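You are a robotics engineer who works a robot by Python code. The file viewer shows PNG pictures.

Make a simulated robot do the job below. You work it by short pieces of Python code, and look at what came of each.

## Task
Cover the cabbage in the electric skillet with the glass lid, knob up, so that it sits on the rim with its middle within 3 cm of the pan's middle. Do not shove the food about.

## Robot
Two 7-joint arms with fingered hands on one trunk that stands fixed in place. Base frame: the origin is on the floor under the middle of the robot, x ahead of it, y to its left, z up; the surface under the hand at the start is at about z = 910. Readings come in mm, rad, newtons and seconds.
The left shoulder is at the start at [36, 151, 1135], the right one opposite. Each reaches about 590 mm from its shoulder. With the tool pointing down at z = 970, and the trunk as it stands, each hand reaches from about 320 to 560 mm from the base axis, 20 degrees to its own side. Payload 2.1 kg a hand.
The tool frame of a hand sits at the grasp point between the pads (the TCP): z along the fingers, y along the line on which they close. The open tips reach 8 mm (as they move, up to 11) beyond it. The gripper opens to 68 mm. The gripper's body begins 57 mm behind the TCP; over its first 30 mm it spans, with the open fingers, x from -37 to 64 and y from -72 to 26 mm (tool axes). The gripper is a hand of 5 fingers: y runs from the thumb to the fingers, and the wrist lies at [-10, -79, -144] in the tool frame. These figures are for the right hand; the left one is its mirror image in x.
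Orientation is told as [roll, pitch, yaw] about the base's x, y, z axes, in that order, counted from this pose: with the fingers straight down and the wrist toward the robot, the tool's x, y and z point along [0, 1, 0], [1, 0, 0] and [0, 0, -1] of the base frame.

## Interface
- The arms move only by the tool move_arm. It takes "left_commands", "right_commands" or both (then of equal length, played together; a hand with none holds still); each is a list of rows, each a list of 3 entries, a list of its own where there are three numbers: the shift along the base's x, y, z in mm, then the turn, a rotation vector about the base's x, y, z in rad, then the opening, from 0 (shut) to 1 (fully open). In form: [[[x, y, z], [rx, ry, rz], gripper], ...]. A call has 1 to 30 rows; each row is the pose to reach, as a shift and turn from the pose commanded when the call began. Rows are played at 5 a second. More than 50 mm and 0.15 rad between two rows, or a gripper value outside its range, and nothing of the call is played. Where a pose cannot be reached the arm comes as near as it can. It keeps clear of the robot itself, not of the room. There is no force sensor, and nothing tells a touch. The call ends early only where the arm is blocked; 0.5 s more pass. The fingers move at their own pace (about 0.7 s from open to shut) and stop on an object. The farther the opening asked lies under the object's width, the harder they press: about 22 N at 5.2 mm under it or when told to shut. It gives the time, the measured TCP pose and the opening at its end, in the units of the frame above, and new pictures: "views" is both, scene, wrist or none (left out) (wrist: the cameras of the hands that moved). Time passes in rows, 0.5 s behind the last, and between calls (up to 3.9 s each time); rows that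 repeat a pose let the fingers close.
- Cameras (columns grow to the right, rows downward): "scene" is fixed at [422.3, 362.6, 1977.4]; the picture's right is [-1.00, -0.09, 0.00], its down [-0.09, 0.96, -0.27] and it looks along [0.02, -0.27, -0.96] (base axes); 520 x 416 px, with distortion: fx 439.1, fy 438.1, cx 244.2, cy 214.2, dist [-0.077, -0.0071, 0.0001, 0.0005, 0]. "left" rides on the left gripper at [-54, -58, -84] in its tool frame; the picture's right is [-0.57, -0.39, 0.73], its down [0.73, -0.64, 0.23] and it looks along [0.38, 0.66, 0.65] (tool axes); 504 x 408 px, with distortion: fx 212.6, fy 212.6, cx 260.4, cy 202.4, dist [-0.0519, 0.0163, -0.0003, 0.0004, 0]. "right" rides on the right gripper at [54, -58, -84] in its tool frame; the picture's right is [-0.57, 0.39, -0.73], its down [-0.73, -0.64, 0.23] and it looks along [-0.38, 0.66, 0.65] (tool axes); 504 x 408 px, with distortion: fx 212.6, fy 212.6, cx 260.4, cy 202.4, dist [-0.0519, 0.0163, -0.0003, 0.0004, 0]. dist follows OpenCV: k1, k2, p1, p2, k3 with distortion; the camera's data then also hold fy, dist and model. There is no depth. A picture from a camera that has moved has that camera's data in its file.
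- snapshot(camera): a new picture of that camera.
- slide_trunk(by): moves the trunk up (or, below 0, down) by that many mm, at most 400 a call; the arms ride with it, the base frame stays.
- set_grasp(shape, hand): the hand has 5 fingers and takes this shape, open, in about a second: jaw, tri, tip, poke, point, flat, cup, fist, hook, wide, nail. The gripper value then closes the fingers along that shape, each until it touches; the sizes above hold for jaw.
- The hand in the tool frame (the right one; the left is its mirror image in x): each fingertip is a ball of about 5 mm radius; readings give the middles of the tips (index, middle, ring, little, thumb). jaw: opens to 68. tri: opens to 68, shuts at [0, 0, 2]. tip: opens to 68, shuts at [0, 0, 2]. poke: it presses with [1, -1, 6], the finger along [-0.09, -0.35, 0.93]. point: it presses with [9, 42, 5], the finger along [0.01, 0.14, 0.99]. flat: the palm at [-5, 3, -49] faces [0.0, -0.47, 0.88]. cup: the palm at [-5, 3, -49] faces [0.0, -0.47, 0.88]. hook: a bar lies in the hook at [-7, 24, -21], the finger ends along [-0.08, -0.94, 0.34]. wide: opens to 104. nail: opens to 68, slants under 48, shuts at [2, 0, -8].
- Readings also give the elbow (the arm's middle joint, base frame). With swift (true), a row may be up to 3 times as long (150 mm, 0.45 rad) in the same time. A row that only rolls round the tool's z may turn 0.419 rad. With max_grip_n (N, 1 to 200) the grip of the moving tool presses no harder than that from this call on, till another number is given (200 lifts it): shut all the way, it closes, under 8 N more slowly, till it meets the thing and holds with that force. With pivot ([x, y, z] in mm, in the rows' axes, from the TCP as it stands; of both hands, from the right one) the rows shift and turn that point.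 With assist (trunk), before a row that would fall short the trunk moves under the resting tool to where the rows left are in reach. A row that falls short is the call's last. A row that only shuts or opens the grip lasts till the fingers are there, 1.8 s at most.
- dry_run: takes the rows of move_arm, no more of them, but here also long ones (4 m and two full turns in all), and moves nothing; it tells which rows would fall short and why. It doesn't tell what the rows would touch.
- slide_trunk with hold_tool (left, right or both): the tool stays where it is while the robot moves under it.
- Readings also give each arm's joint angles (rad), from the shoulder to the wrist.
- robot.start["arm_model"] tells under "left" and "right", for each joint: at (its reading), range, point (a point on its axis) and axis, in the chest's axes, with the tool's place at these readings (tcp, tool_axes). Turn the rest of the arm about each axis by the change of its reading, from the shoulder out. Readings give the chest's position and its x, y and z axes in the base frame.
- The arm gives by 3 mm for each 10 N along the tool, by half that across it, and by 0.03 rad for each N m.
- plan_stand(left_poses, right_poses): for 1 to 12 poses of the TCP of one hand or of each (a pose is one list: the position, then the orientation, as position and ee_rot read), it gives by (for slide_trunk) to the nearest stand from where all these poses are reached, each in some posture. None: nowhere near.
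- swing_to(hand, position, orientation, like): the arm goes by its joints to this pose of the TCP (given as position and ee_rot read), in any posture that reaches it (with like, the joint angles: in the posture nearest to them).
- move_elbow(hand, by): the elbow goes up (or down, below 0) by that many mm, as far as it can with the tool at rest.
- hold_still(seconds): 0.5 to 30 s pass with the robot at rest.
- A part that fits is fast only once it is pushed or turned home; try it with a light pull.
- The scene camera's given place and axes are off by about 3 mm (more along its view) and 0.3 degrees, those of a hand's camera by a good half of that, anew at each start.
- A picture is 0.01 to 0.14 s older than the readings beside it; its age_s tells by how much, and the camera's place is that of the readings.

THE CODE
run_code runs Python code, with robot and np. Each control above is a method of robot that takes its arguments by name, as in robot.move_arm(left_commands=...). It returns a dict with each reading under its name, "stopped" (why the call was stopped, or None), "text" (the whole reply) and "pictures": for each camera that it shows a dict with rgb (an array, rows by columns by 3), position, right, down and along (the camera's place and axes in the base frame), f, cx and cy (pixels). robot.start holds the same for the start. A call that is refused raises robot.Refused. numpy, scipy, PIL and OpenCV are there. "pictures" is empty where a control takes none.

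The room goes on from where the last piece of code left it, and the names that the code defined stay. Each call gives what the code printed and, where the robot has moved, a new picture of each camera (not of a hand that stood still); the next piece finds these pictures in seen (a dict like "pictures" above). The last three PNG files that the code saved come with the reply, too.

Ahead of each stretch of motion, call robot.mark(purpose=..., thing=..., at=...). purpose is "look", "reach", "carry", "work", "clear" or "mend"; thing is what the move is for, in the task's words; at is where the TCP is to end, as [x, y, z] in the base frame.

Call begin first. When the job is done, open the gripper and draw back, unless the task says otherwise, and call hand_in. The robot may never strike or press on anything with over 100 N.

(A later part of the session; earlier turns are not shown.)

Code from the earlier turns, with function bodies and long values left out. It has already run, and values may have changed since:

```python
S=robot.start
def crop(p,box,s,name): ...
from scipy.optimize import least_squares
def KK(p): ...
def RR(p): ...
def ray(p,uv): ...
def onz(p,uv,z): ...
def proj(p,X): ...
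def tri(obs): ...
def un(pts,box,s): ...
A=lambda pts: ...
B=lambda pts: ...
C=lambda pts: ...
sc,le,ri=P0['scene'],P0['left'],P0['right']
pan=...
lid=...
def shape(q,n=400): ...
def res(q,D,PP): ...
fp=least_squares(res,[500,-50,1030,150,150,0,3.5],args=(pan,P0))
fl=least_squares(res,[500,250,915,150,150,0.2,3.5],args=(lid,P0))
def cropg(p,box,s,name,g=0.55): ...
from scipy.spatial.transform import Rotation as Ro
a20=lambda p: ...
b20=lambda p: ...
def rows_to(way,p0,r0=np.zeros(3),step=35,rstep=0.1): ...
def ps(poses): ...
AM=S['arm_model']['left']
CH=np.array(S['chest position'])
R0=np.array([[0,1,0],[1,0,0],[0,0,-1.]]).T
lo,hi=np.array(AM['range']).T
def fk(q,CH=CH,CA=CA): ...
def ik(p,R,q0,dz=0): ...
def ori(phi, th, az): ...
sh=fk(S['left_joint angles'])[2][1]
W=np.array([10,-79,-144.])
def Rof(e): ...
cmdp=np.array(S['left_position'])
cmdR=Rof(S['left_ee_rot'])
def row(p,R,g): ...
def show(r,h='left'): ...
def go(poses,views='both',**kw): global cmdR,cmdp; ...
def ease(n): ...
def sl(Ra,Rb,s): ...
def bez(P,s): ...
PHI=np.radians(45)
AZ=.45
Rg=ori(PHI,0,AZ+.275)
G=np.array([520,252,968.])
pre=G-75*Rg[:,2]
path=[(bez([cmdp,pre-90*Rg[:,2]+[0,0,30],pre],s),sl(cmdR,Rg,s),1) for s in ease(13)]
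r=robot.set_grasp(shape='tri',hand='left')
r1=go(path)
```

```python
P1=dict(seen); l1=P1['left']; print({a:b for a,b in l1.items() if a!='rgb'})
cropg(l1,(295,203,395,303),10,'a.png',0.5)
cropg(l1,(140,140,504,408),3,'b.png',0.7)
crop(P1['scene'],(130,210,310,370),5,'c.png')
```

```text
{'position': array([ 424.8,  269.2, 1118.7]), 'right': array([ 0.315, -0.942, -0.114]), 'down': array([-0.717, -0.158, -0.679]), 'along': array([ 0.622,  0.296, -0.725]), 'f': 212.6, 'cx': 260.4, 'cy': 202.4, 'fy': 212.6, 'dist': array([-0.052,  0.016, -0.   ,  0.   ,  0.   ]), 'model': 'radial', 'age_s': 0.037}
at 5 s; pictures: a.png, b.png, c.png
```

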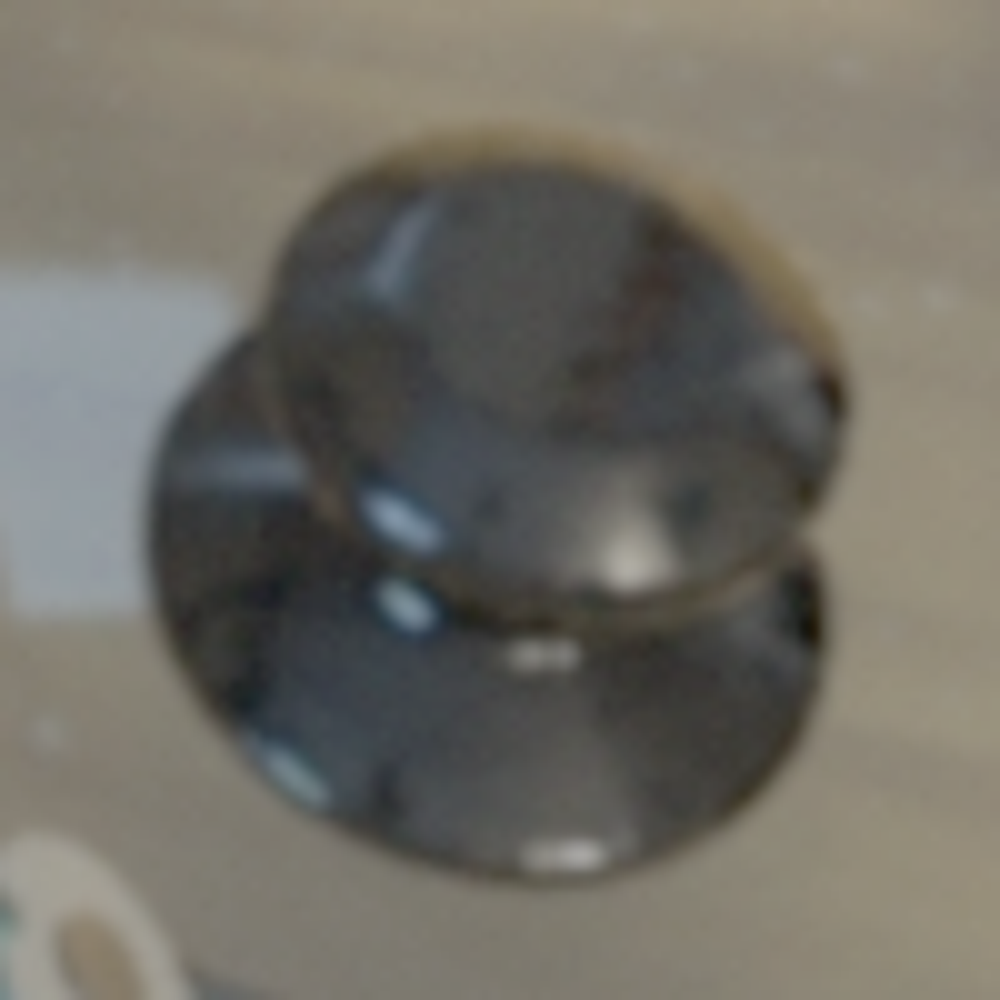

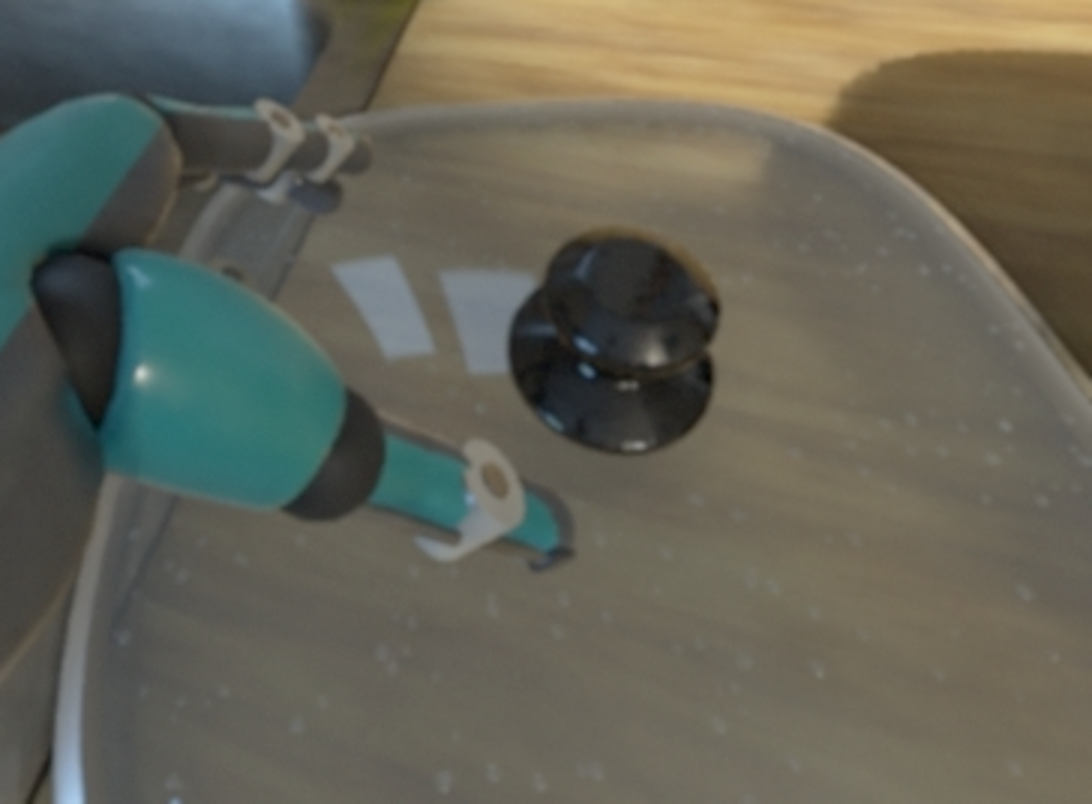

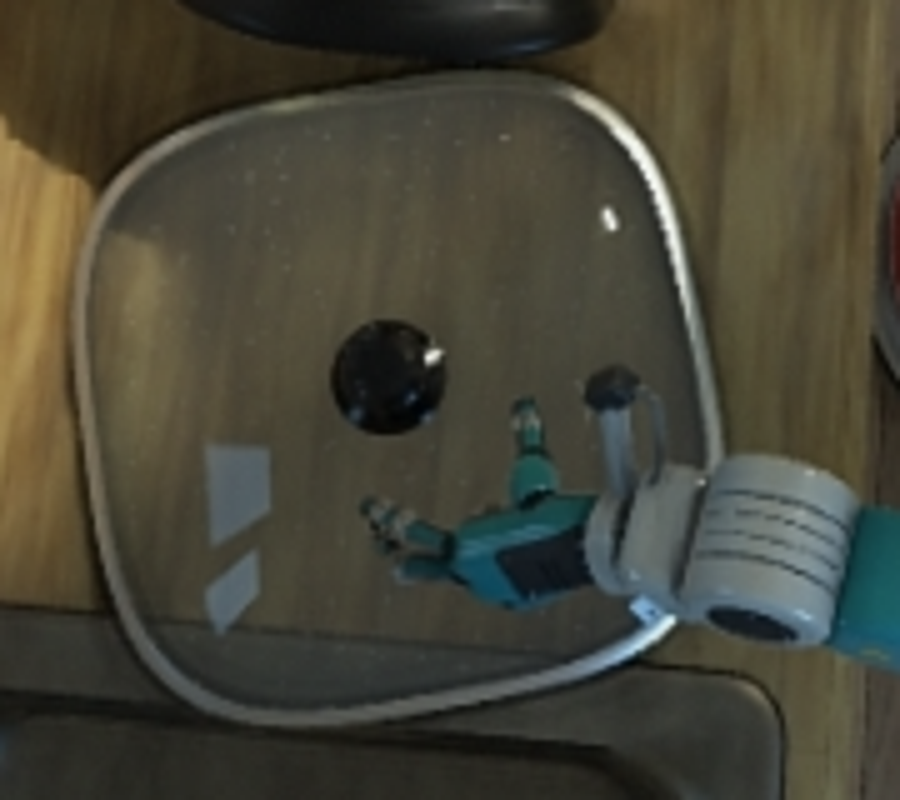

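```python
k10=lambda p:un(p,(295,203),10); l3=lambda p:un(p,(140,140),3)
foot={'l1':k10([(250,328),(185,395),(150,480),(146,570),(180,672),(250,760),(340,830),(440,872),(550,886),(660,865),(760,800),(817,700),(832,620)]),
 'left':b20([(470,175),(560,205),(630,290),(668,400),(640,510),(570,600),(450,648),(340,622)]),
 'scene':a20([(410,175),(520,205),(645,410),(600,560),(500,628),(410,643),(290,605),(205,510),(182,410),(215,295),(300,205)])}
cap={'l1':k10([(500,122),(400,145),(320,200),(275,280),(255,350),(280,450),(340,530),(420,590),(520,622),(620,630),(720,605),(800,540),(847,450),(847,370),(800,275),(720,190),(610,135)]),
 'left':b20([(320,190),(230,212),(165,280),(138,370),(160,465),(215,525)])}
lid['l1']=l3([(380,110),(480,102),(600,99),(720,102),(810,122),(890,170),(970,240),(1040,320),(1085,375),(100,480),(72,580),(58,680),(54,780),(185,240),(215,195)])
CAM={'scene':(sc,'s'),'left':(le,'l'),'right':(ri,'r'),'l1':(l1,'l')}
def adj(p,d):
    M=RR(p);q=dict(p);q['position']=p['position']+M.T@d[:3]
    M2=Ro.from_rotvec(d[3:]).as_matrix()@M
    q['right'],q['down'],q['along']=M2;return q
def ell_res(p,uv,c,a,b):
    d=ray(p,uv)*[1,1,a/b];o=(p['position']-c)*[1,1,a/b]
    d/=np.linalg.norm(d,axis=1)[:,None]
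    return np.linalg.norm(np.cross(d,o),axis=1)-a
def cams(v): return {k:adj(p,v[{'s':slice(0,6),'l':slice(6,12),'r':slice(12,18)}[t]]) for k,(p,t) in CAM.items()}
sig=np.r_[3,3,5,[.005]*3,[1.8]*3,[.003]*3,[1.8]*3,[.003]*3]
def F(v):
    PP=cams(v);qp=v[18:25];ql=v[25:32];kx,ky,zf,rf,zc,rc,bc=v[32:39]
    o=[v[:18]/sig,res(qp,pan,PP)/1.5,res(ql,lid,PP)/1.5,[(kx-ql[0])/1,(ky-ql[1])/1,(bc-7)/3]]
    for k,uv in foot.items(): o.append((np.linalg.norm(onz(PP[k],uv,zf)[:,:2]-[kx,ky],axis=1)-rf)/(.5 if k=='l1' else 1))
    for k,uv in cap.items(): o.append(ell_res(PP[k],uv,np.array([kx,ky,zc]),rc,bc)/(.5 if k=='l1' else 1))
    return np.concatenate(o)
v0=np.r_[np.zeros(18),fp.x,fl.x,520,252,945,27,972,20,7]
ba=least_squares(F,v0,x_scale=np.r_[sig,np.ones(21)]);v=ba.x
sd=np.sqrt(np.diag(np.linalg.inv(ba.jac.T@ba.jac)))
print(np.std(ba.fun));print(v[:18].reshape(3,6));print('pan',v[18:25],sd[18:25]);print('lid',v[25:32],sd[25:32]);print('knob',v[32:],sd[32:])
PP=cams(v)
print(res(v[18:25],pan,PP).round(1));print(res(v[25:32],lid,PP).round(1))
Rm=Rof(r1['left_ee_rot']);tips=np.array(r1['left_position'])+np.array(r1['left_fingertips'])@Rm.T
print(tips);print((proj(PP['l1'],tips)-[140,140]+.5)*3);print((proj(PP['scene'],tips)-[130,210]+.5)*5)
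```

```text
0.80916597579833
[[ 1.021 -1.238  1.865 -0.002  0.002  0.002]
 [-0.301  1.605  2.247  0.004 -0.     0.002]
 [ 1.37   0.11  -1.531  0.001 -0.001 -0.   ]]
pan [ 537.705  -74.62  1022.042  153.012  155.292   -0.017    3.47 ] [1.599 1.324 2.072 0.789 0.838 0.006 0.054]
lid [518.469 251.964 916.387 152.048 152.397   0.262   3.358] [1.43  0.856 1.386 0.574 0.637 0.007 0.055]
knob [518.823 250.732 954.862  26.543 982.515  19.68   11.737] [1.377 0.766 1.584 0.2   1.46  0.234 1.106]
[-0.3 -0.8 -1.9 -0.8  0.2  0.8 -0.2  0.8  0.7  0.1  0.1  1.1  0.8  0.9 -0.8 -1.4 -1.1  1.   0.7  1.  -0.1 -0.1  1.9  3.2 -2.4  1.1  1.3  0.2 -1.9
 -0.9 -0.6 -1.  -1.   1.1  0.3  0.7  0.9  0.6  0.4  0.6 -0.  -1.2 -1.  -1.2 -1.3 -0.7  0.2  0.1  0.6  0.9  0.2 -0.1 -0.7 -0.1 -1.3  0.1  0.4  0.2
  2.1 -1.4 -2.5 -3.5  2.6  2.6]
[ 0.2  0.3 -1.2 -1.9 -0.7 -0.1  1.3  1.9  0.9  0.8 -0.7 -1.1 -1.4 -1.7 -1.9 -0.4  0.1  1.2  2.3  2.7  1.8  0.2 -0.3 -4.1 -3.  -1.9  1.6  2.9  2.6
  2.4 -1.  -0.5  0.9 -0.  -1.9 -1.7 -0.   0.2 -0.6 -0.6  2.2  1.9  1.9  1.1 -0.3  0.6  1.2 -2.5 -1.8 -0.8 -0.1  0.4  0.6 -0.9 -1.7  0.5  0.4]
[[ 513.919  313.92  1023.392]
 [ 509.598  320.928 1013.972]
 [ 452.515  318.532 1034.156]
 [ 447.568  324.913 1032.586]
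 [ 453.299  266.851 1020.568]]
[[349.371 149.369]
 [318.877 188.67 ]
 [169.403 381.262]
 [118.879 405.424]
 [527.512 514.433]]
[[370.622 506.763]
 [380.756 525.453]
 [512.153 530.119]
 [522.498 546.745]
 [522.921 410.423]]
at 5 s; pictures: none, as the robot has not moved
```

```python
KN=np.array([v[32],v[33],v[36]]);PAN=v[18:25].copy();LID=v[25:32].copy()
cmdp=np.array(r1['left_position']);cmdR=Rof(r1['left_ee_rot'])
G=KN+1.5*Rg[:,0]+5*Rg[:,2];print(G)
robot.mark(purpose='reach',thing='knob of the glass lid',at=G.tolist())
a=cmdp.copy();Ra=cmdR.copy()
path=[(a+(G-a)*s,sl(Ra,Rg,s),1) for s in ease(5)]+[(G,Rg,0)]
r2=go(path)
```

```text
[520.464 248.88  977.919]
None {'clock': 8.8, 'left_position': [521.0, 248.9, 975.6], 'left_ee_rot': [-0.785, -0.012, 0.732], 'left_opening': 20.2, 'left_shape': 'tri', 'left_fingertips': [[-4.5, 14.4, 2.6], [7.7, 13.1, 1.6], [16.8, -4.8, -41.0], [23.4, -4.6, -44.8], [2.6, -16.0, 0.8]], 'left_joint angles': [1.185, 0.873, -1.072, 1.215, 0.909, -0.653, 1.433], 'left_elbow': [182.3, 302.8, 1075.5], "left joints allow a turn about the tool's z of": [0.349, -1.047], 'chest position': [22.6, 0.9, 1136.4], 'chest axes': [[0.9969, -0.0001, -0.0782], [0.0, 1.0, -0.0011], [0.0782, 0.0011, 0.9969]]}
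at 9 s; pictures: scene, left
```

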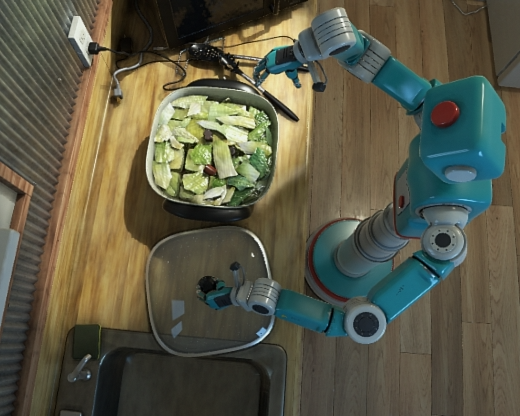

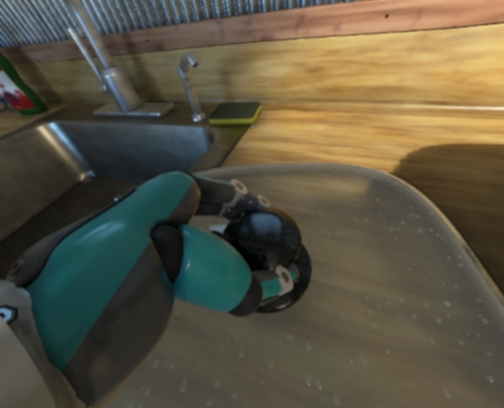

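```python
P2=dict(seen);l2=P2['left']
cropg(l2,(190,170,340,330),7,'a.png',0.55)
cropg(l2,(140,140,504,408),3,'b.png',0.7)
cropg(P2['scene'],(130,210,310,370),5,'c.png',0.8)
Rm=Rof(r2['left_ee_rot']);tips=np.array(r2['left_position'])+np.array(r2['left_fingertips'])@Rm.T
print(tips,tips-KN)
```

```text
[[535.054 254.778 977.114]
 [527.918 260.918 969.183]
 [489.965 275.951 992.669]
 [485.216 281.571 990.695]
 [508.27  239.174 973.005]] [[ 16.231   4.046  -5.401]
 [  9.094  10.186 -13.332]
 [-28.858  25.219  10.154]
 [-33.607  30.839   8.18 ]
 [-10.554 -11.559  -9.511]]
at 9 s; pictures: a.png, b.png, c.png
```

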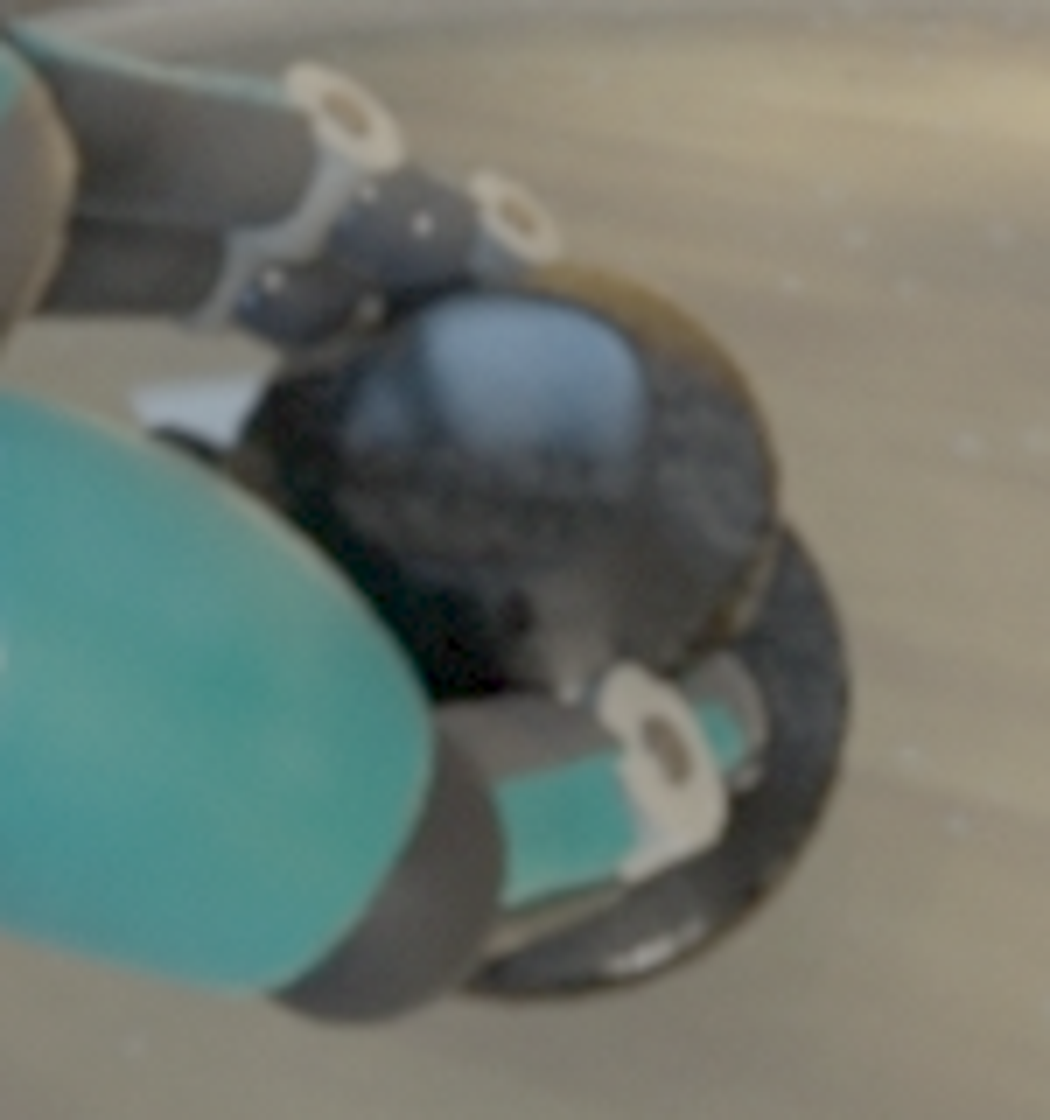

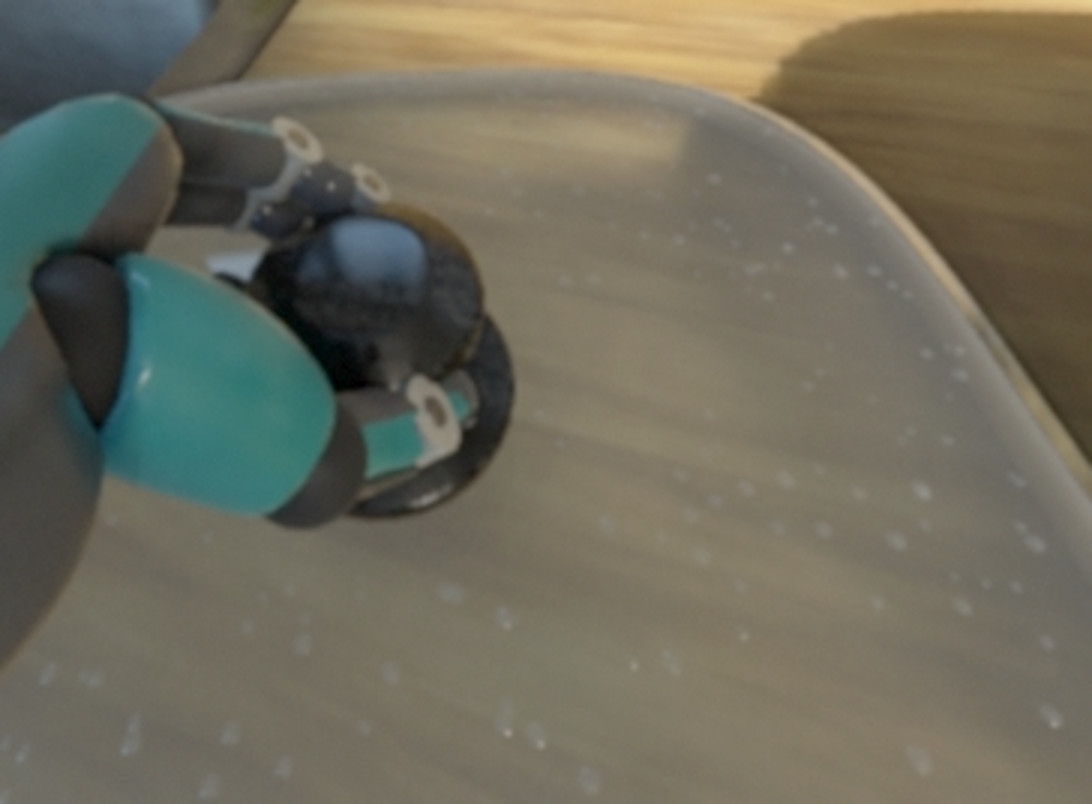

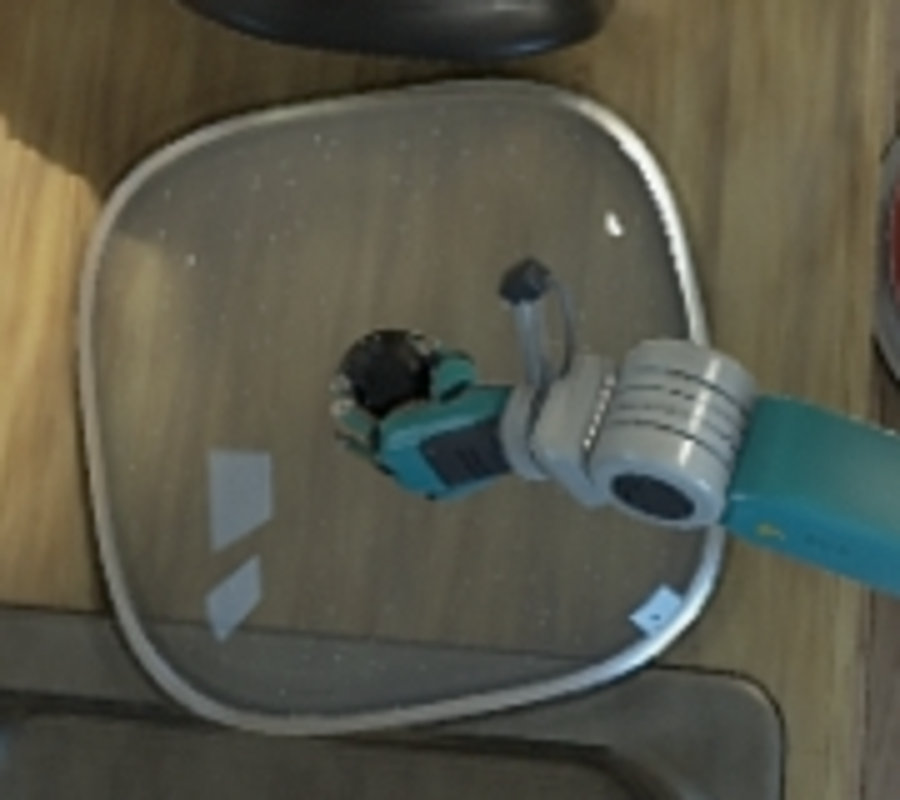

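```python
hs=A([(173,585),(190,607),(240,628),(320,641),(400,647),(470,643),(515,630),(533,605)])
hl=B([(317,530),(335,572),(390,620),(460,670),(540,710),(600,731),(680,738),(760,728)])
hr=C([(28,380),(45,320),(100,260),(180,210),(280,178),(380,158),(460,156),(510,175)])
for z in (990,1005,1020):
    print(z)
    for k,h in(('scene',hs),('left',hl),('right',hr)): print('  ',k,onz(PP[k],h,z)[:,:2].round().astype(int).tolist())
s5=lambda p:un(p,(130,210),5)
lid2={'s':s5([(490,78),(400,86),(300,100),(200,125),(130,168),(90,230),(77,320),(81,420),(92,520),(112,610),(160,685),(230,727),(320,737),(420,728),(520,710),(620,680),(685,640),(718,580),(708,340),(692,240),(662,160),(615,108),(560,85)]),
'l':l3([(260,80),(400,72),(520,69),(620,74),(720,92),(800,128),(880,195),(950,270),(1020,365)])}
Q={'s':adj(P2['scene'],v[:6]),'l':adj(l2,v[6:12])}
g=least_squares(lambda w:res([w[0],w[1],LID[2],LID[3],LID[4],w[2],LID[6]],lid2,Q),[518,252,.26]);print(g.x,g.fun.round(1))
LID2=LID.copy();LID2[[0,1,5]]=g.x
o=shape(LID2);print(o[o[:,1]<125][::4].round())
```

```text
990
   scene [[641, 80], [629, 93], [598, 103], [550, 106], [504, 105], [463, 99], [438, 89], [429, 73]]
   left [[635, 92], [607, 105], [563, 109], [517, 109], [477, 104], [453, 97], [431, 83], [415, 66]]
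   right [[443, 89], [458, 103], [483, 115], [513, 123], [549, 125], [587, 124], [619, 118], [633, 106]]
1005
   scene [[637, 84], [626, 97], [595, 106], [548, 110], [502, 109], [463, 103], [438, 93], [429, 77]]
   left [[623, 94], [596, 106], [553, 110], [509, 110], [471, 105], [448, 99], [426, 86], [411, 69]]
   right [[438, 83], [453, 96], [477, 107], [506, 115], [540, 118], [577, 116], [607, 110], [620, 99]]
1020
   scene [[634, 89], [623, 101], [592, 110], [546, 114], [501, 113], [462, 107], [437, 97], [429, 82]]
   left [[610, 96], [585, 107], [544, 111], [501, 111], [465, 106], [443, 100], [422, 88], [407, 72]]
   right [[434, 77], [448, 89], [471, 100], [498, 108], [531, 110], [566, 109], [595, 103], [608, 92]]
[516.796 255.622   0.236] [ 0.4  0.2  0.4  0.3  0.6  0.9  0.   0.5  0.  -0.2 -1.4 -0.2  0.8  1.6  0.6  0.4  2.7  1.6 -0.6  1.   1.7  1.8  0.8  2.3  1.4  1.1  0.4  1.2  0.5
 -1.3  0.   0.5]
[[406. 123. 916.]
 [414. 115. 916.]
 [422. 108. 916.]
 [432. 103. 916.]
 [442.  99. 916.]
 [453.  96. 916.]
 [464.  94. 916.]
 [474.  94. 916.]
 [485.  95. 916.]
 [496.  96. 916.]
 [506.  97. 916.]
 [516.  99. 916.]
 [526. 101. 916.]
 [535. 103. 916.]
 [545. 106. 916.]
 [554. 108. 916.]
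 [564. 110. 916.]
 [573. 112. 916.]
 [582. 115. 916.]
 [592. 118. 916.]
 [602. 121. 916.]
 [612. 124. 916.]]
at 9 s; pictures: none, as the robot has not moved
```

```python
off=np.array([0,0,0.])
way=[(0,0,4),(0,5,14),(-1,19,30),(-2,33,52),(-3,40,80),(-3,40,108),(-3,38,131),(-3,34,146),(-3,31,152)]
path=[(G+np.array(w),Rg,0) for w in way]
Rp=ori(PHI,0,AZ+.275-.255)
print(robot.dry_run(left_commands=[row(*x) for x in path+[([539,-78,1130],Rp,0),([539,-78,1085],Rp,0)]])['text'])
robot.mark(purpose='carry',thing='glass lid',at=[540,-78,1088])
r3=go(path)
P3=dict(seen);l3p=P3['left']
cropg(l3p,(0,0,504,408),2,'a.png',0.7)
cropg(P3['scene'],(110,200,310,400),5,'b.png',0.8)
```

```text
left hand would fall short: row 10 (row 10: the arm is stretched; short by 12.0 mm and 0.0 rad; another posture of the arm reaches the last pose; with assist the robot looks for a place from which the rows are in reach)
left fingertips at the last pose, as now bent (base frame): [[555.0, -78.0, 1086.0], [550.0, -70.0, 1078.0], [517.0, -45.0, 1101.0], [514.0, -38.0, 1099.0], [525.0, -86.0, 1081.0]]
None {'clock': 11.9, 'left_position': [518.5, 279.4, 1129.3], 'left_ee_rot': [-0.783, -0.001, 0.73], 'left_opening': 13.4, 'left_shape': 'tri', 'left_fingertips': [[-7.0, 6.4, 0.6], [7.2, 4.6, -0.1], [16.3, -3.4, -43.4], [24.9, -2.6, -46.9], [-0.1, -7.4, -0.2]], 'left_joint angles': [1.623, 0.869, -1.018, 1.066, 1.18, -1.056, 1.131], 'left_elbow': [195.0, 304.7, 1142.1], "left joints allow a turn about the tool's z of": [1.047, -0.698], 'chest position': [23.5, 2.3, 1134.4], 'chest axes': [[0.9968, -0.0001, -0.0795], [0.0, 1.0, -0.0018], [0.0795, 0.0018, 0.9968]]}
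at 12 s; pictures: scene, left, a.png, b.png
```

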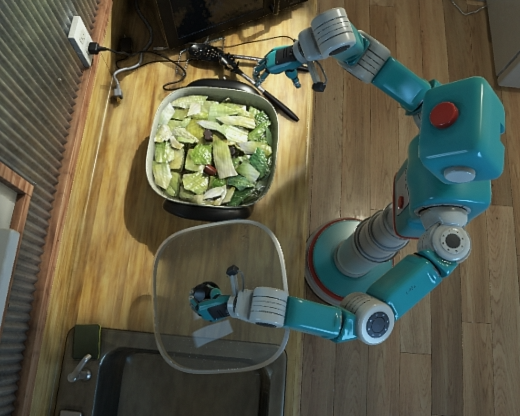

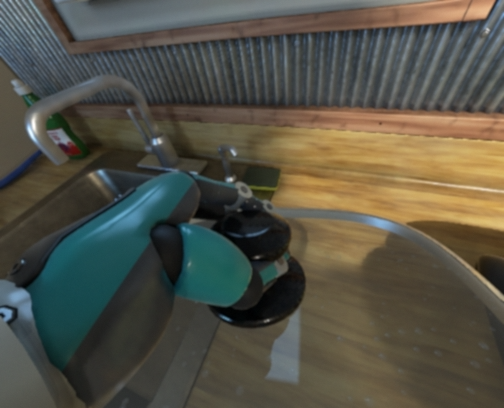

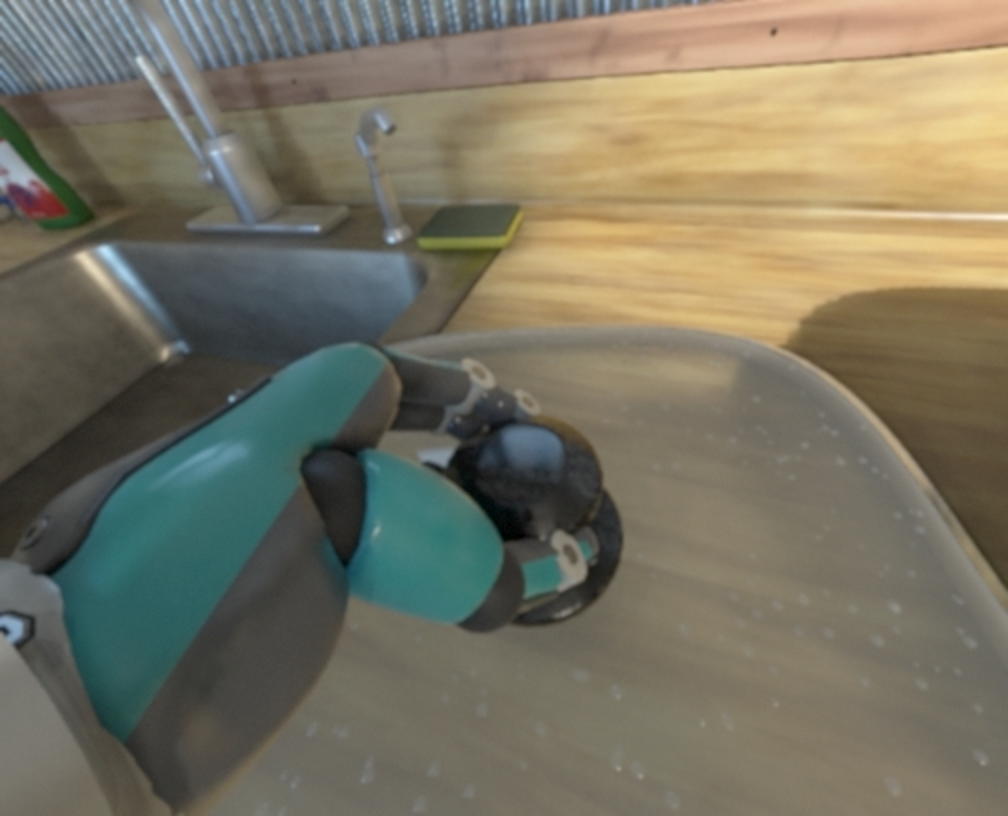

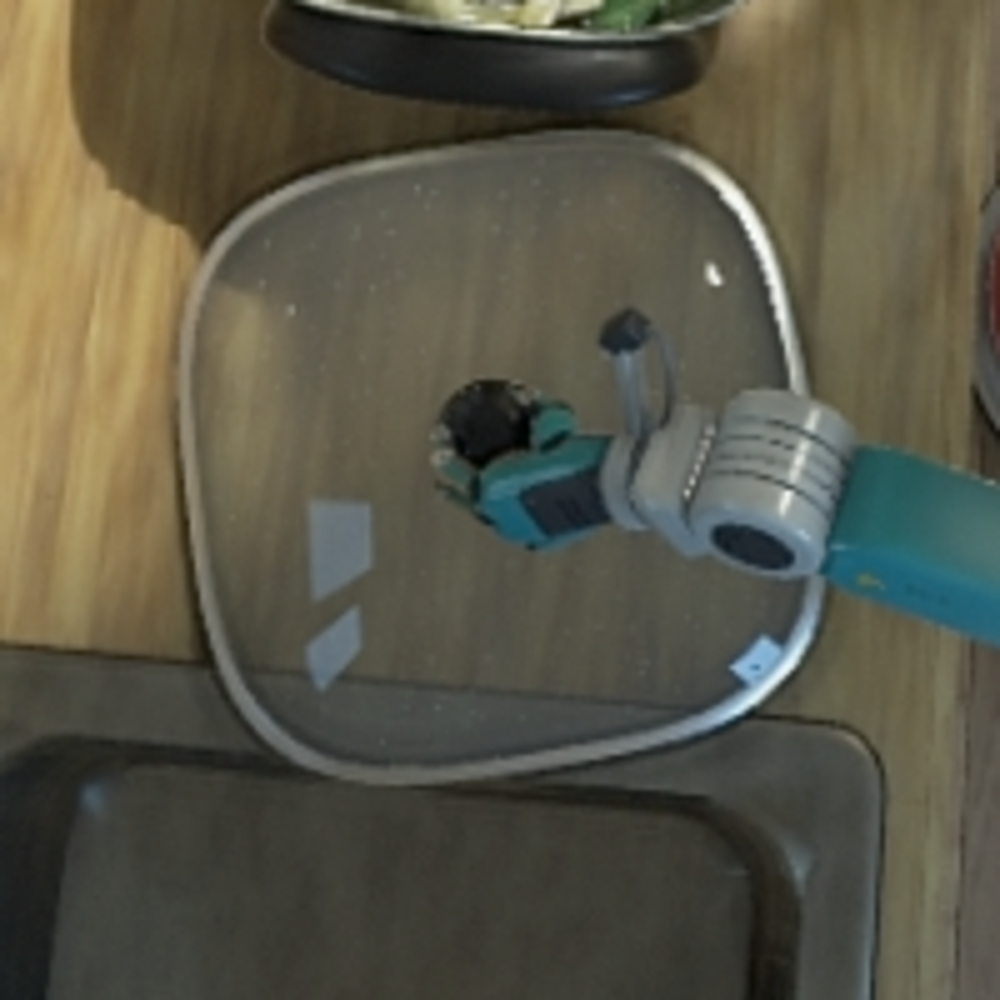

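```python
P3=dict(seen);l3p=P3['left']
cropg(l3p,(180,160,504,408),3,'a.png',0.7)
cropg(P3['scene'],(125,200,315,390),5,'b.png',0.8)
cropg(l3p,(190,170,340,340),6,'c.png',0.5)
rr3=robot.snapshot(camera='right');print(rr3['left_opening'],rr3['left_fingertips'],rr3['clock'])
```

```text
Traceback (most recent call last):
  File "code15", line 6, in <module>
    rr3=robot.snapshot(camera='right');print(rr3['left_opening'],rr3['left_fingertips'],rr3['clock'])
                                             ~~~^^^^^^^^^^^^^^^^
KeyError: 'left_opening'
at 12 s; pictures: a.png, b.png, c.png
```

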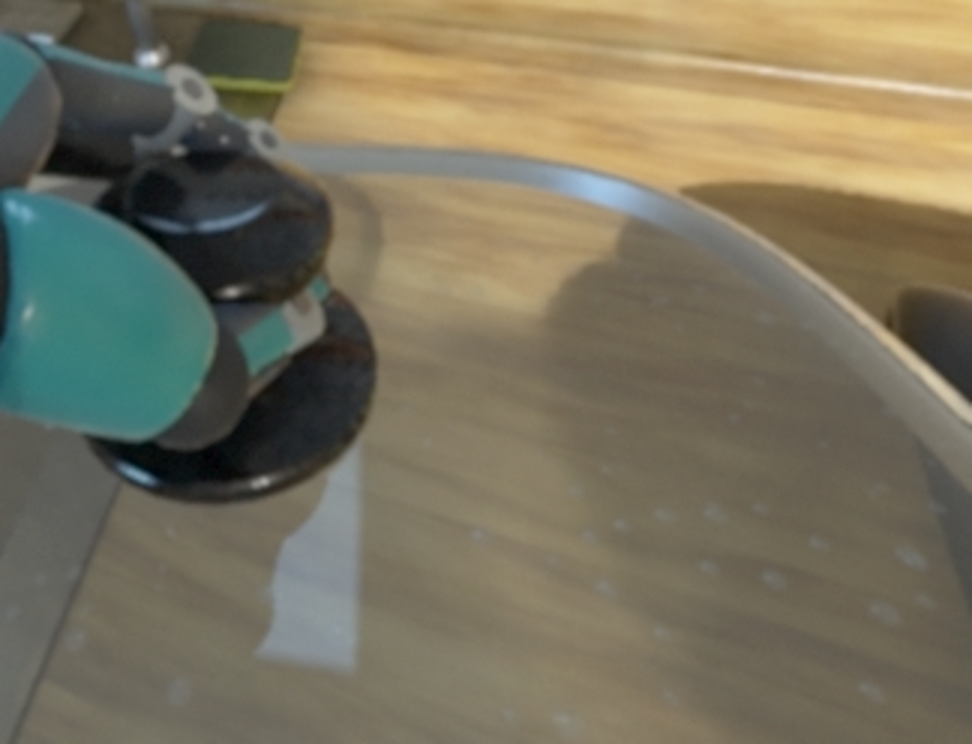

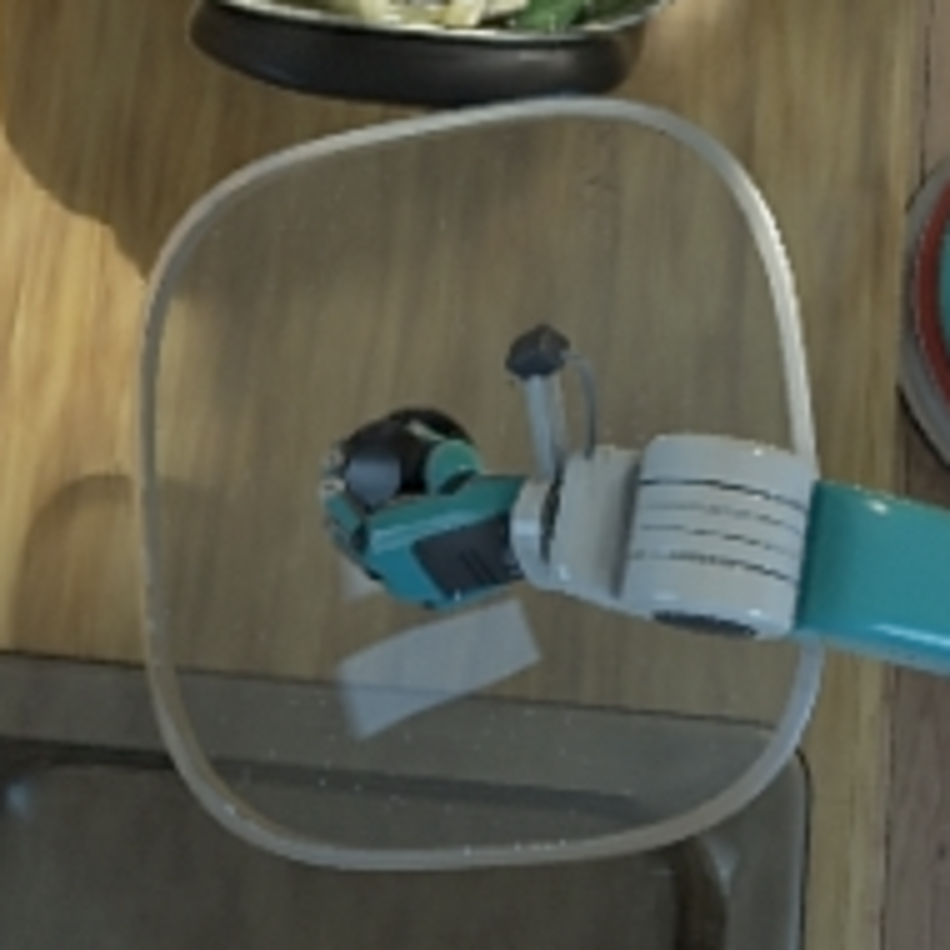

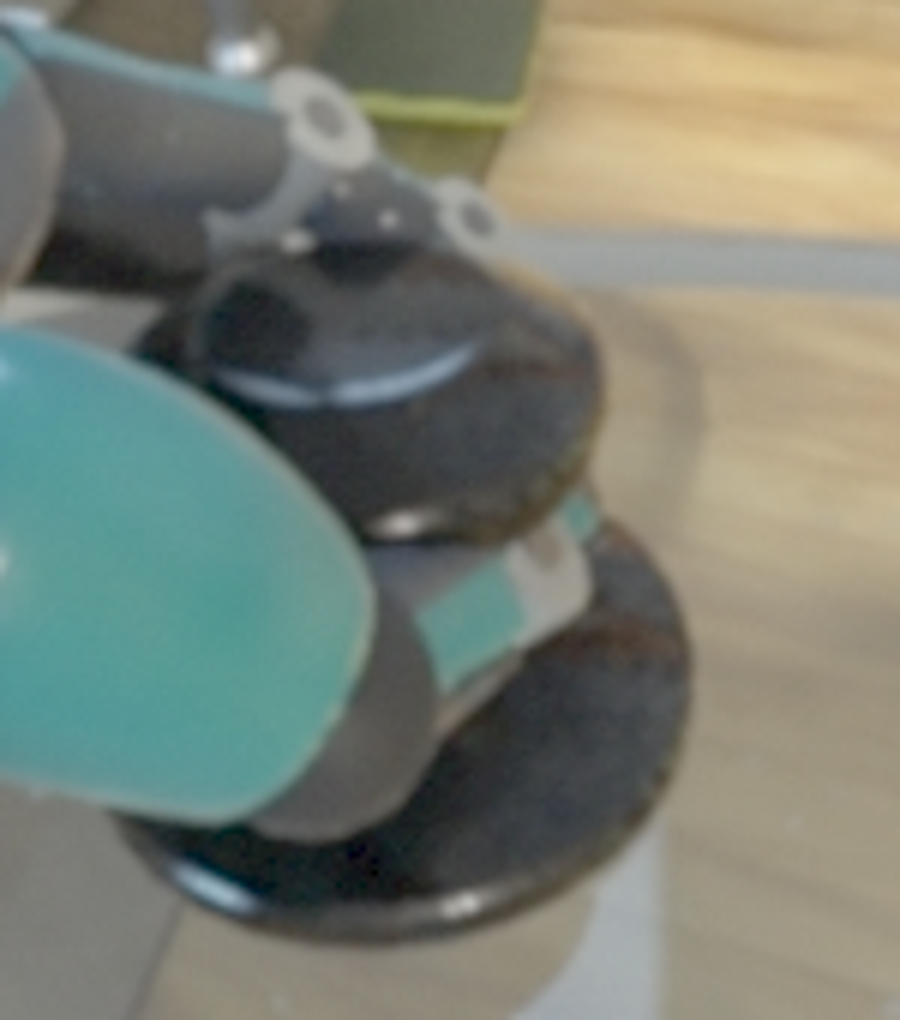

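```python
print(rr3.keys());print(rr3['text'])
r3p=rr3['pictures']['right'];cropg(r3p,(0,0,252,204),4,'a.png',0.7)
def lid_pts(w,n=1500):
    # w: centre of rim (3), tilt rx, ry, yaw
    o=shape([0,0,0,LID[3],LID[4],0,LID[6]],n);R=lidR(w);return o@R.T+w[:3]
def lidR(w): return Ro.from_rotvec([w[3],w[4],0]).as_matrix()@Ro.from_rotvec([0,0,w[5]]).as_matrix()
def loc(p,w):
    R=lidR(w);q=dict(p);q['position']=R.T@(p['position']-w[:3])
    for k in('right','down','along'): q[k]=R.T@p[k]
    return q
def pixres(p,uv,X):
    d=ray(p,uv);D=X-p['position'];D/=np.linalg.norm(D,axis=1)[:,None]
    i=np.argmax(d@D.T,axis=1);j=(i+1)%(len(X)-1);n=np.cross(D[i],D[j]);n/=np.linalg.norm(n,axis=1)[:,None]
    return np.sum(n*d,axis=1)*p['f']
def circ(r,z,n=400):
    t=np.linspace(0,2*np.pi,n);return np.c_[r*np.cos(t),r*np.sin(t),np.full(n,z)]
ZF=v[34]-LID[2];ZC=v[36]-LID[2]
def lidfit(obs,w0):
    def f(w):
        o=[]
        for kind,p,uv in obs:
            if kind=='rim': o.append(pixres(p,uv,lid_pts(w))/(.4 if p['f']>400 else 1.2))
            if kind=='foot': o.append(pixres(p,uv,circ(v[35],ZF)@lidR(w).T+w[:3])/1.2)
            if kind=='cap': o.append(ell_res(loc(p,w),uv,np.array([0,0,ZC]),v[37],v[38])/1.0)
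        return np.concatenate(o)
    s=least_squares(f,w0,x_scale=[1,1,1,.01,.01,.01]);print(s.x,'sd',np.sqrt(np.diag(np.linalg.inv(s.jac.T@s.jac))),np.std(s.fun));print(s.fun.round(1));return s.x
sA=adj(P3['scene'],v[:6]);lA=adj(l3p,v[6:12])
rs=un([(580,95),(480,104),(380,123),(280,152),(210,193),(160,255),(140,330),(135,440),(139,560),(145,670),(168,760),(225,830),(310,864),(420,871),(540,868),(650,852),(740,818),(800,750),(823,670),(814,440),(802,330),(778,220),(735,150),(665,107)],(125,200),5)
rl=un([(310,144),(420,148),(520,157),(610,176),(700,203),(790,259),(880,328),(965,397)],(180,160),3)
ft=un([(120,830),(190,900),(280,935),(380,946),(480,925),(580,870),(660,785),(693,690),(680,600),(630,535)],(190,170),6)
cp=un([(520,270),(580,315),(606,380),(595,450),(550,515),(480,543),(400,540)],(190,170),6)
w3=lidfit([('rim',sA,rs),('rim',lA,rl),('foot',lA,ft),('cap',lA,cp)],[500,270,1065,0,.3,.24])
X=lid_pts(w3);print(X[:,2].min(),X[:,2].max(),'n',lidR(w3)[:,2],'cap',w3[:3]+lidR(w3)[:,2]*ZC)
Rm=Rof(r3['left_ee_rot']);print(Rm.T@(w3[:3]+lidR(w3)[:,2]*ZC-r3['left_position']),Rm.T@lidR(w3)[:,2])
```

```text
dict_keys(['stopped', 'text', 'taken', 'pictures'])
taken
[ 486.992  283.814 1081.109   -0.088    0.357    0.169] sd [0.21  0.181 0.64  0.004 0.003 0.006] 1.2448692476124306
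[-0.1  0.7 -0.1 -1.5 -1.5 -0.  -0.9 -1.3 -1.3  0.5  1.7  0.7 -0.7 -0.8  0.  -1.   0.6  0.2 -1.3 -2.9 -2.4 -0.6 -0.3 -0.5  0.7  0.6  0.4 -0.1  1.
  0.1  0.4  1.4  0.4  1.4  1.7  2.1  1.8  1.1  0.7  0.6  0.7  0.3 -1.3 -0.2  0.1  0.1 -0.1 -1.7 -4.5]
1025.6225513087293 1136.5957295077467 n [0.349 0.086 0.933] cap [ 510.1    289.507 1142.806]
[ -0.218   0.494 -18.837] [-0.778  0.319 -0.542]
at 12 s; pictures: a.png
```

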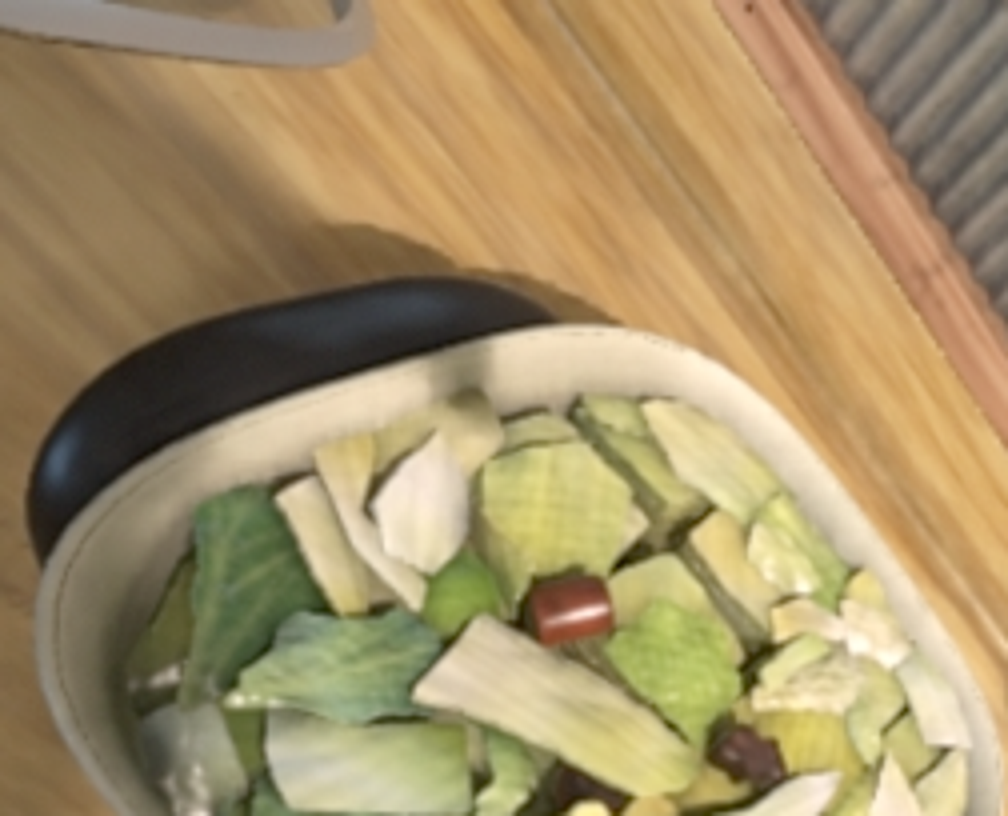

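```python
def grip_of(w,r):
    Rm=Rof(r['left_ee_rot']);return Rm.T@(w[:3]-r['left_position']),Rm.T@lidR(w)
gp,gR=grip_of(w3,r3)
def hand_for(c,RL):
    R=RL@gR.T;return np.array(c)-R@gp,R
RLf=Ro.from_rotvec([0,0,PAN[5]]).as_matrix()
cmdp=np.array(r3['left_position']);cmdR=Rof(r3['left_ee_rot'])
hov=np.array([PAN[0],PAN[1],1078.])
n=14;path=[]
for i,s in enumerate(ease(n)):
    t=min(1,(i+1)/7);st=(1-np.cos(np.pi*t))/2
    w=np.r_[bez([w3[:3],[505,230,1105],[535,20,1100],hov],s),w3[3]*(1-st),w3[4]*(1-st),w3[5]+(PAN[5]-w3[5])*s]
    p,R=hand_for(w[:3],lidR(w));path.append((p,R,0));X=lid_pts(w)
    print(p.round(),'low',X[:,2].min().round(),'ymin',X[:,1].min().round(),'cam',(p+R@[-54,-58,-84]).round(),'wrist',(p+R@W).round())
print(robot.dry_run(left_commands=[row(*x) for x in path+[(*hand_for(hov-[0,0,55],RLf),0)]])['text'])
print(Ro.from_matrix(path[-1][1]@R0.T).as_euler('xyz'))
print(ik(path[-1][0],path[-1][1],np.array(r3['left_joint angles'])))
```

```text
[ 518.  277. 1131.] low 1029.0 ymin 124.0 cam [ 459.  254. 1227.] wrist [ 385.  305. 1223.]
[ 518.  269. 1135.] low 1039.0 ymin 117.0 cam [ 454.  245. 1228.] wrist [ 381.  298. 1221.]
[ 518.  255. 1140.] low 1053.0 ymin 104.0 cam [ 447.  230. 1228.] wrist [ 375.  283. 1216.]
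[ 518.  231. 1145.] low 1069.0 ymin 82.0 cam [ 440.  206. 1227.] wrist [ 370.  260. 1211.]
[ 520.  198. 1150.] low 1084.0 ymin 50.0 cam [ 436.  173. 1225.] wrist [ 368.  229. 1204.]
[ 524.  157. 1152.] low 1094.0 ymin 11.0 cam [ 436.  133. 1223.] wrist [ 370.  190. 1200.]
[ 530.  110. 1152.] low 1097.0 ymin -35.0 cam [ 440.   87. 1221.] wrist [ 376.  146. 1197.]
[ 536.   62. 1151.] low 1095.0 ymin -82.0 cam [ 446.   41. 1220.] wrist [ 383.  101. 1196.]
[ 541.   17. 1148.] low 1092.0 ymin -126.0 cam [ 450.   -2. 1217.] wrist [ 389.   59. 1193.]
[ 545.  -22. 1144.] low 1089.0 ymin -163.0 cam [ 454.  -39. 1213.] wrist [ 393.   24. 1189.]
[ 547.  -51. 1140.] low 1085.0 ymin -192.0 cam [ 456.  -67. 1209.] wrist [ 396.   -3. 1185.]
[ 548.  -71. 1137.] low 1081.0 ymin -212.0 cam [ 457.  -86. 1206.] wrist [ 398.  -22. 1182.]
[ 548.  -82. 1134.] low 1079.0 ymin -224.0 cam [ 457.  -96. 1203.] wrist [ 398.  -32. 1179.]
[ 549.  -86. 1134.] low 1078.0 ymin -227.0 cam [ 457. -100. 1203.] wrist [ 399.  -35. 1179.]
every row is in reach
left fingertips at the last pose, as now bent (base frame): [[554.0, -88.0, 1086.0], [552.0, -81.0, 1075.0], [519.0, -53.0, 1088.0], [516.0, -45.0, 1083.0], [543.0, -90.0, 1077.0]]
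[-0.962 -0.324  0.573]
(array([ 1.641, -0.14 , -1.24 ,  0.733,  0.328, -0.814,  1.93 ]), np.float64(0.0017299356556193162))
at 12 s; pictures: scene
```

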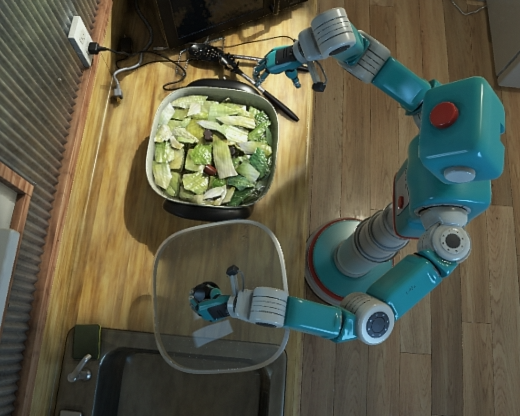

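```python
hov=np.array([PAN[0],PAN[1],1072.])
n=16;path=[]
for i,s in enumerate(ease(n)):
    t=min(1,(i+1)/8);st=(1-np.cos(np.pi*t))/2
    w=np.r_[bez([w3[:3],[505,230,1108],[535,20,1095],hov],s),w3[3]*(1-st),w3[4]*(1-st),w3[5]+(PAN[5]-w3[5])*s]
    p,R=hand_for(w[:3],lidR(w));path.append((p,R,0))
robot.mark(purpose='carry',thing='glass lid',at=hand_for([PAN[0],PAN[1],1027],RLf)[0].tolist())
r4=go(path)
def snaps(): return {k:robot.snapshot(camera=k)['pictures'][k] for k in('scene','left','right')}
P4=snaps()
cropg(P4['scene'],(125,55,315,245),5,'a.png',0.8)
cropg(P4['left'],(0,0,504,408),2,'b.png',0.7)
cropg(P4['right'],(0,0,330,330),3,'c.png',0.8)
```

```text
None {'clock': 16.3, 'left_position': [549.6, -87.4, 1126.6], 'left_ee_rot': [-0.964, -0.329, 0.576], 'left_opening': 9.8, 'left_shape': 'tri', 'left_fingertips': [[-5.2, 4.1, -0.3], [6.5, 0.6, 0.0], [16.3, -3.4, -43.4], [24.9, -2.6, -46.9], [0.2, -5.9, -1.4]], 'left_joint angles': [1.613, -0.086, -1.295, 0.864, 0.286, -0.866, 2.023], 'left_elbow': [251.2, 110.5, 1140.7], "left joints allow a turn about the tool's z of": [1.222, -0.349], 'chest position': [23.4, 0.1, 1141.6], 'chest axes': [[0.997, 0.0001, -0.0772], [0.0, 1.0, 0.0009], [0.0772, -0.0009, 0.997]]}
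at 16 s; pictures: scene, left, a.png, b.png, c.png
```

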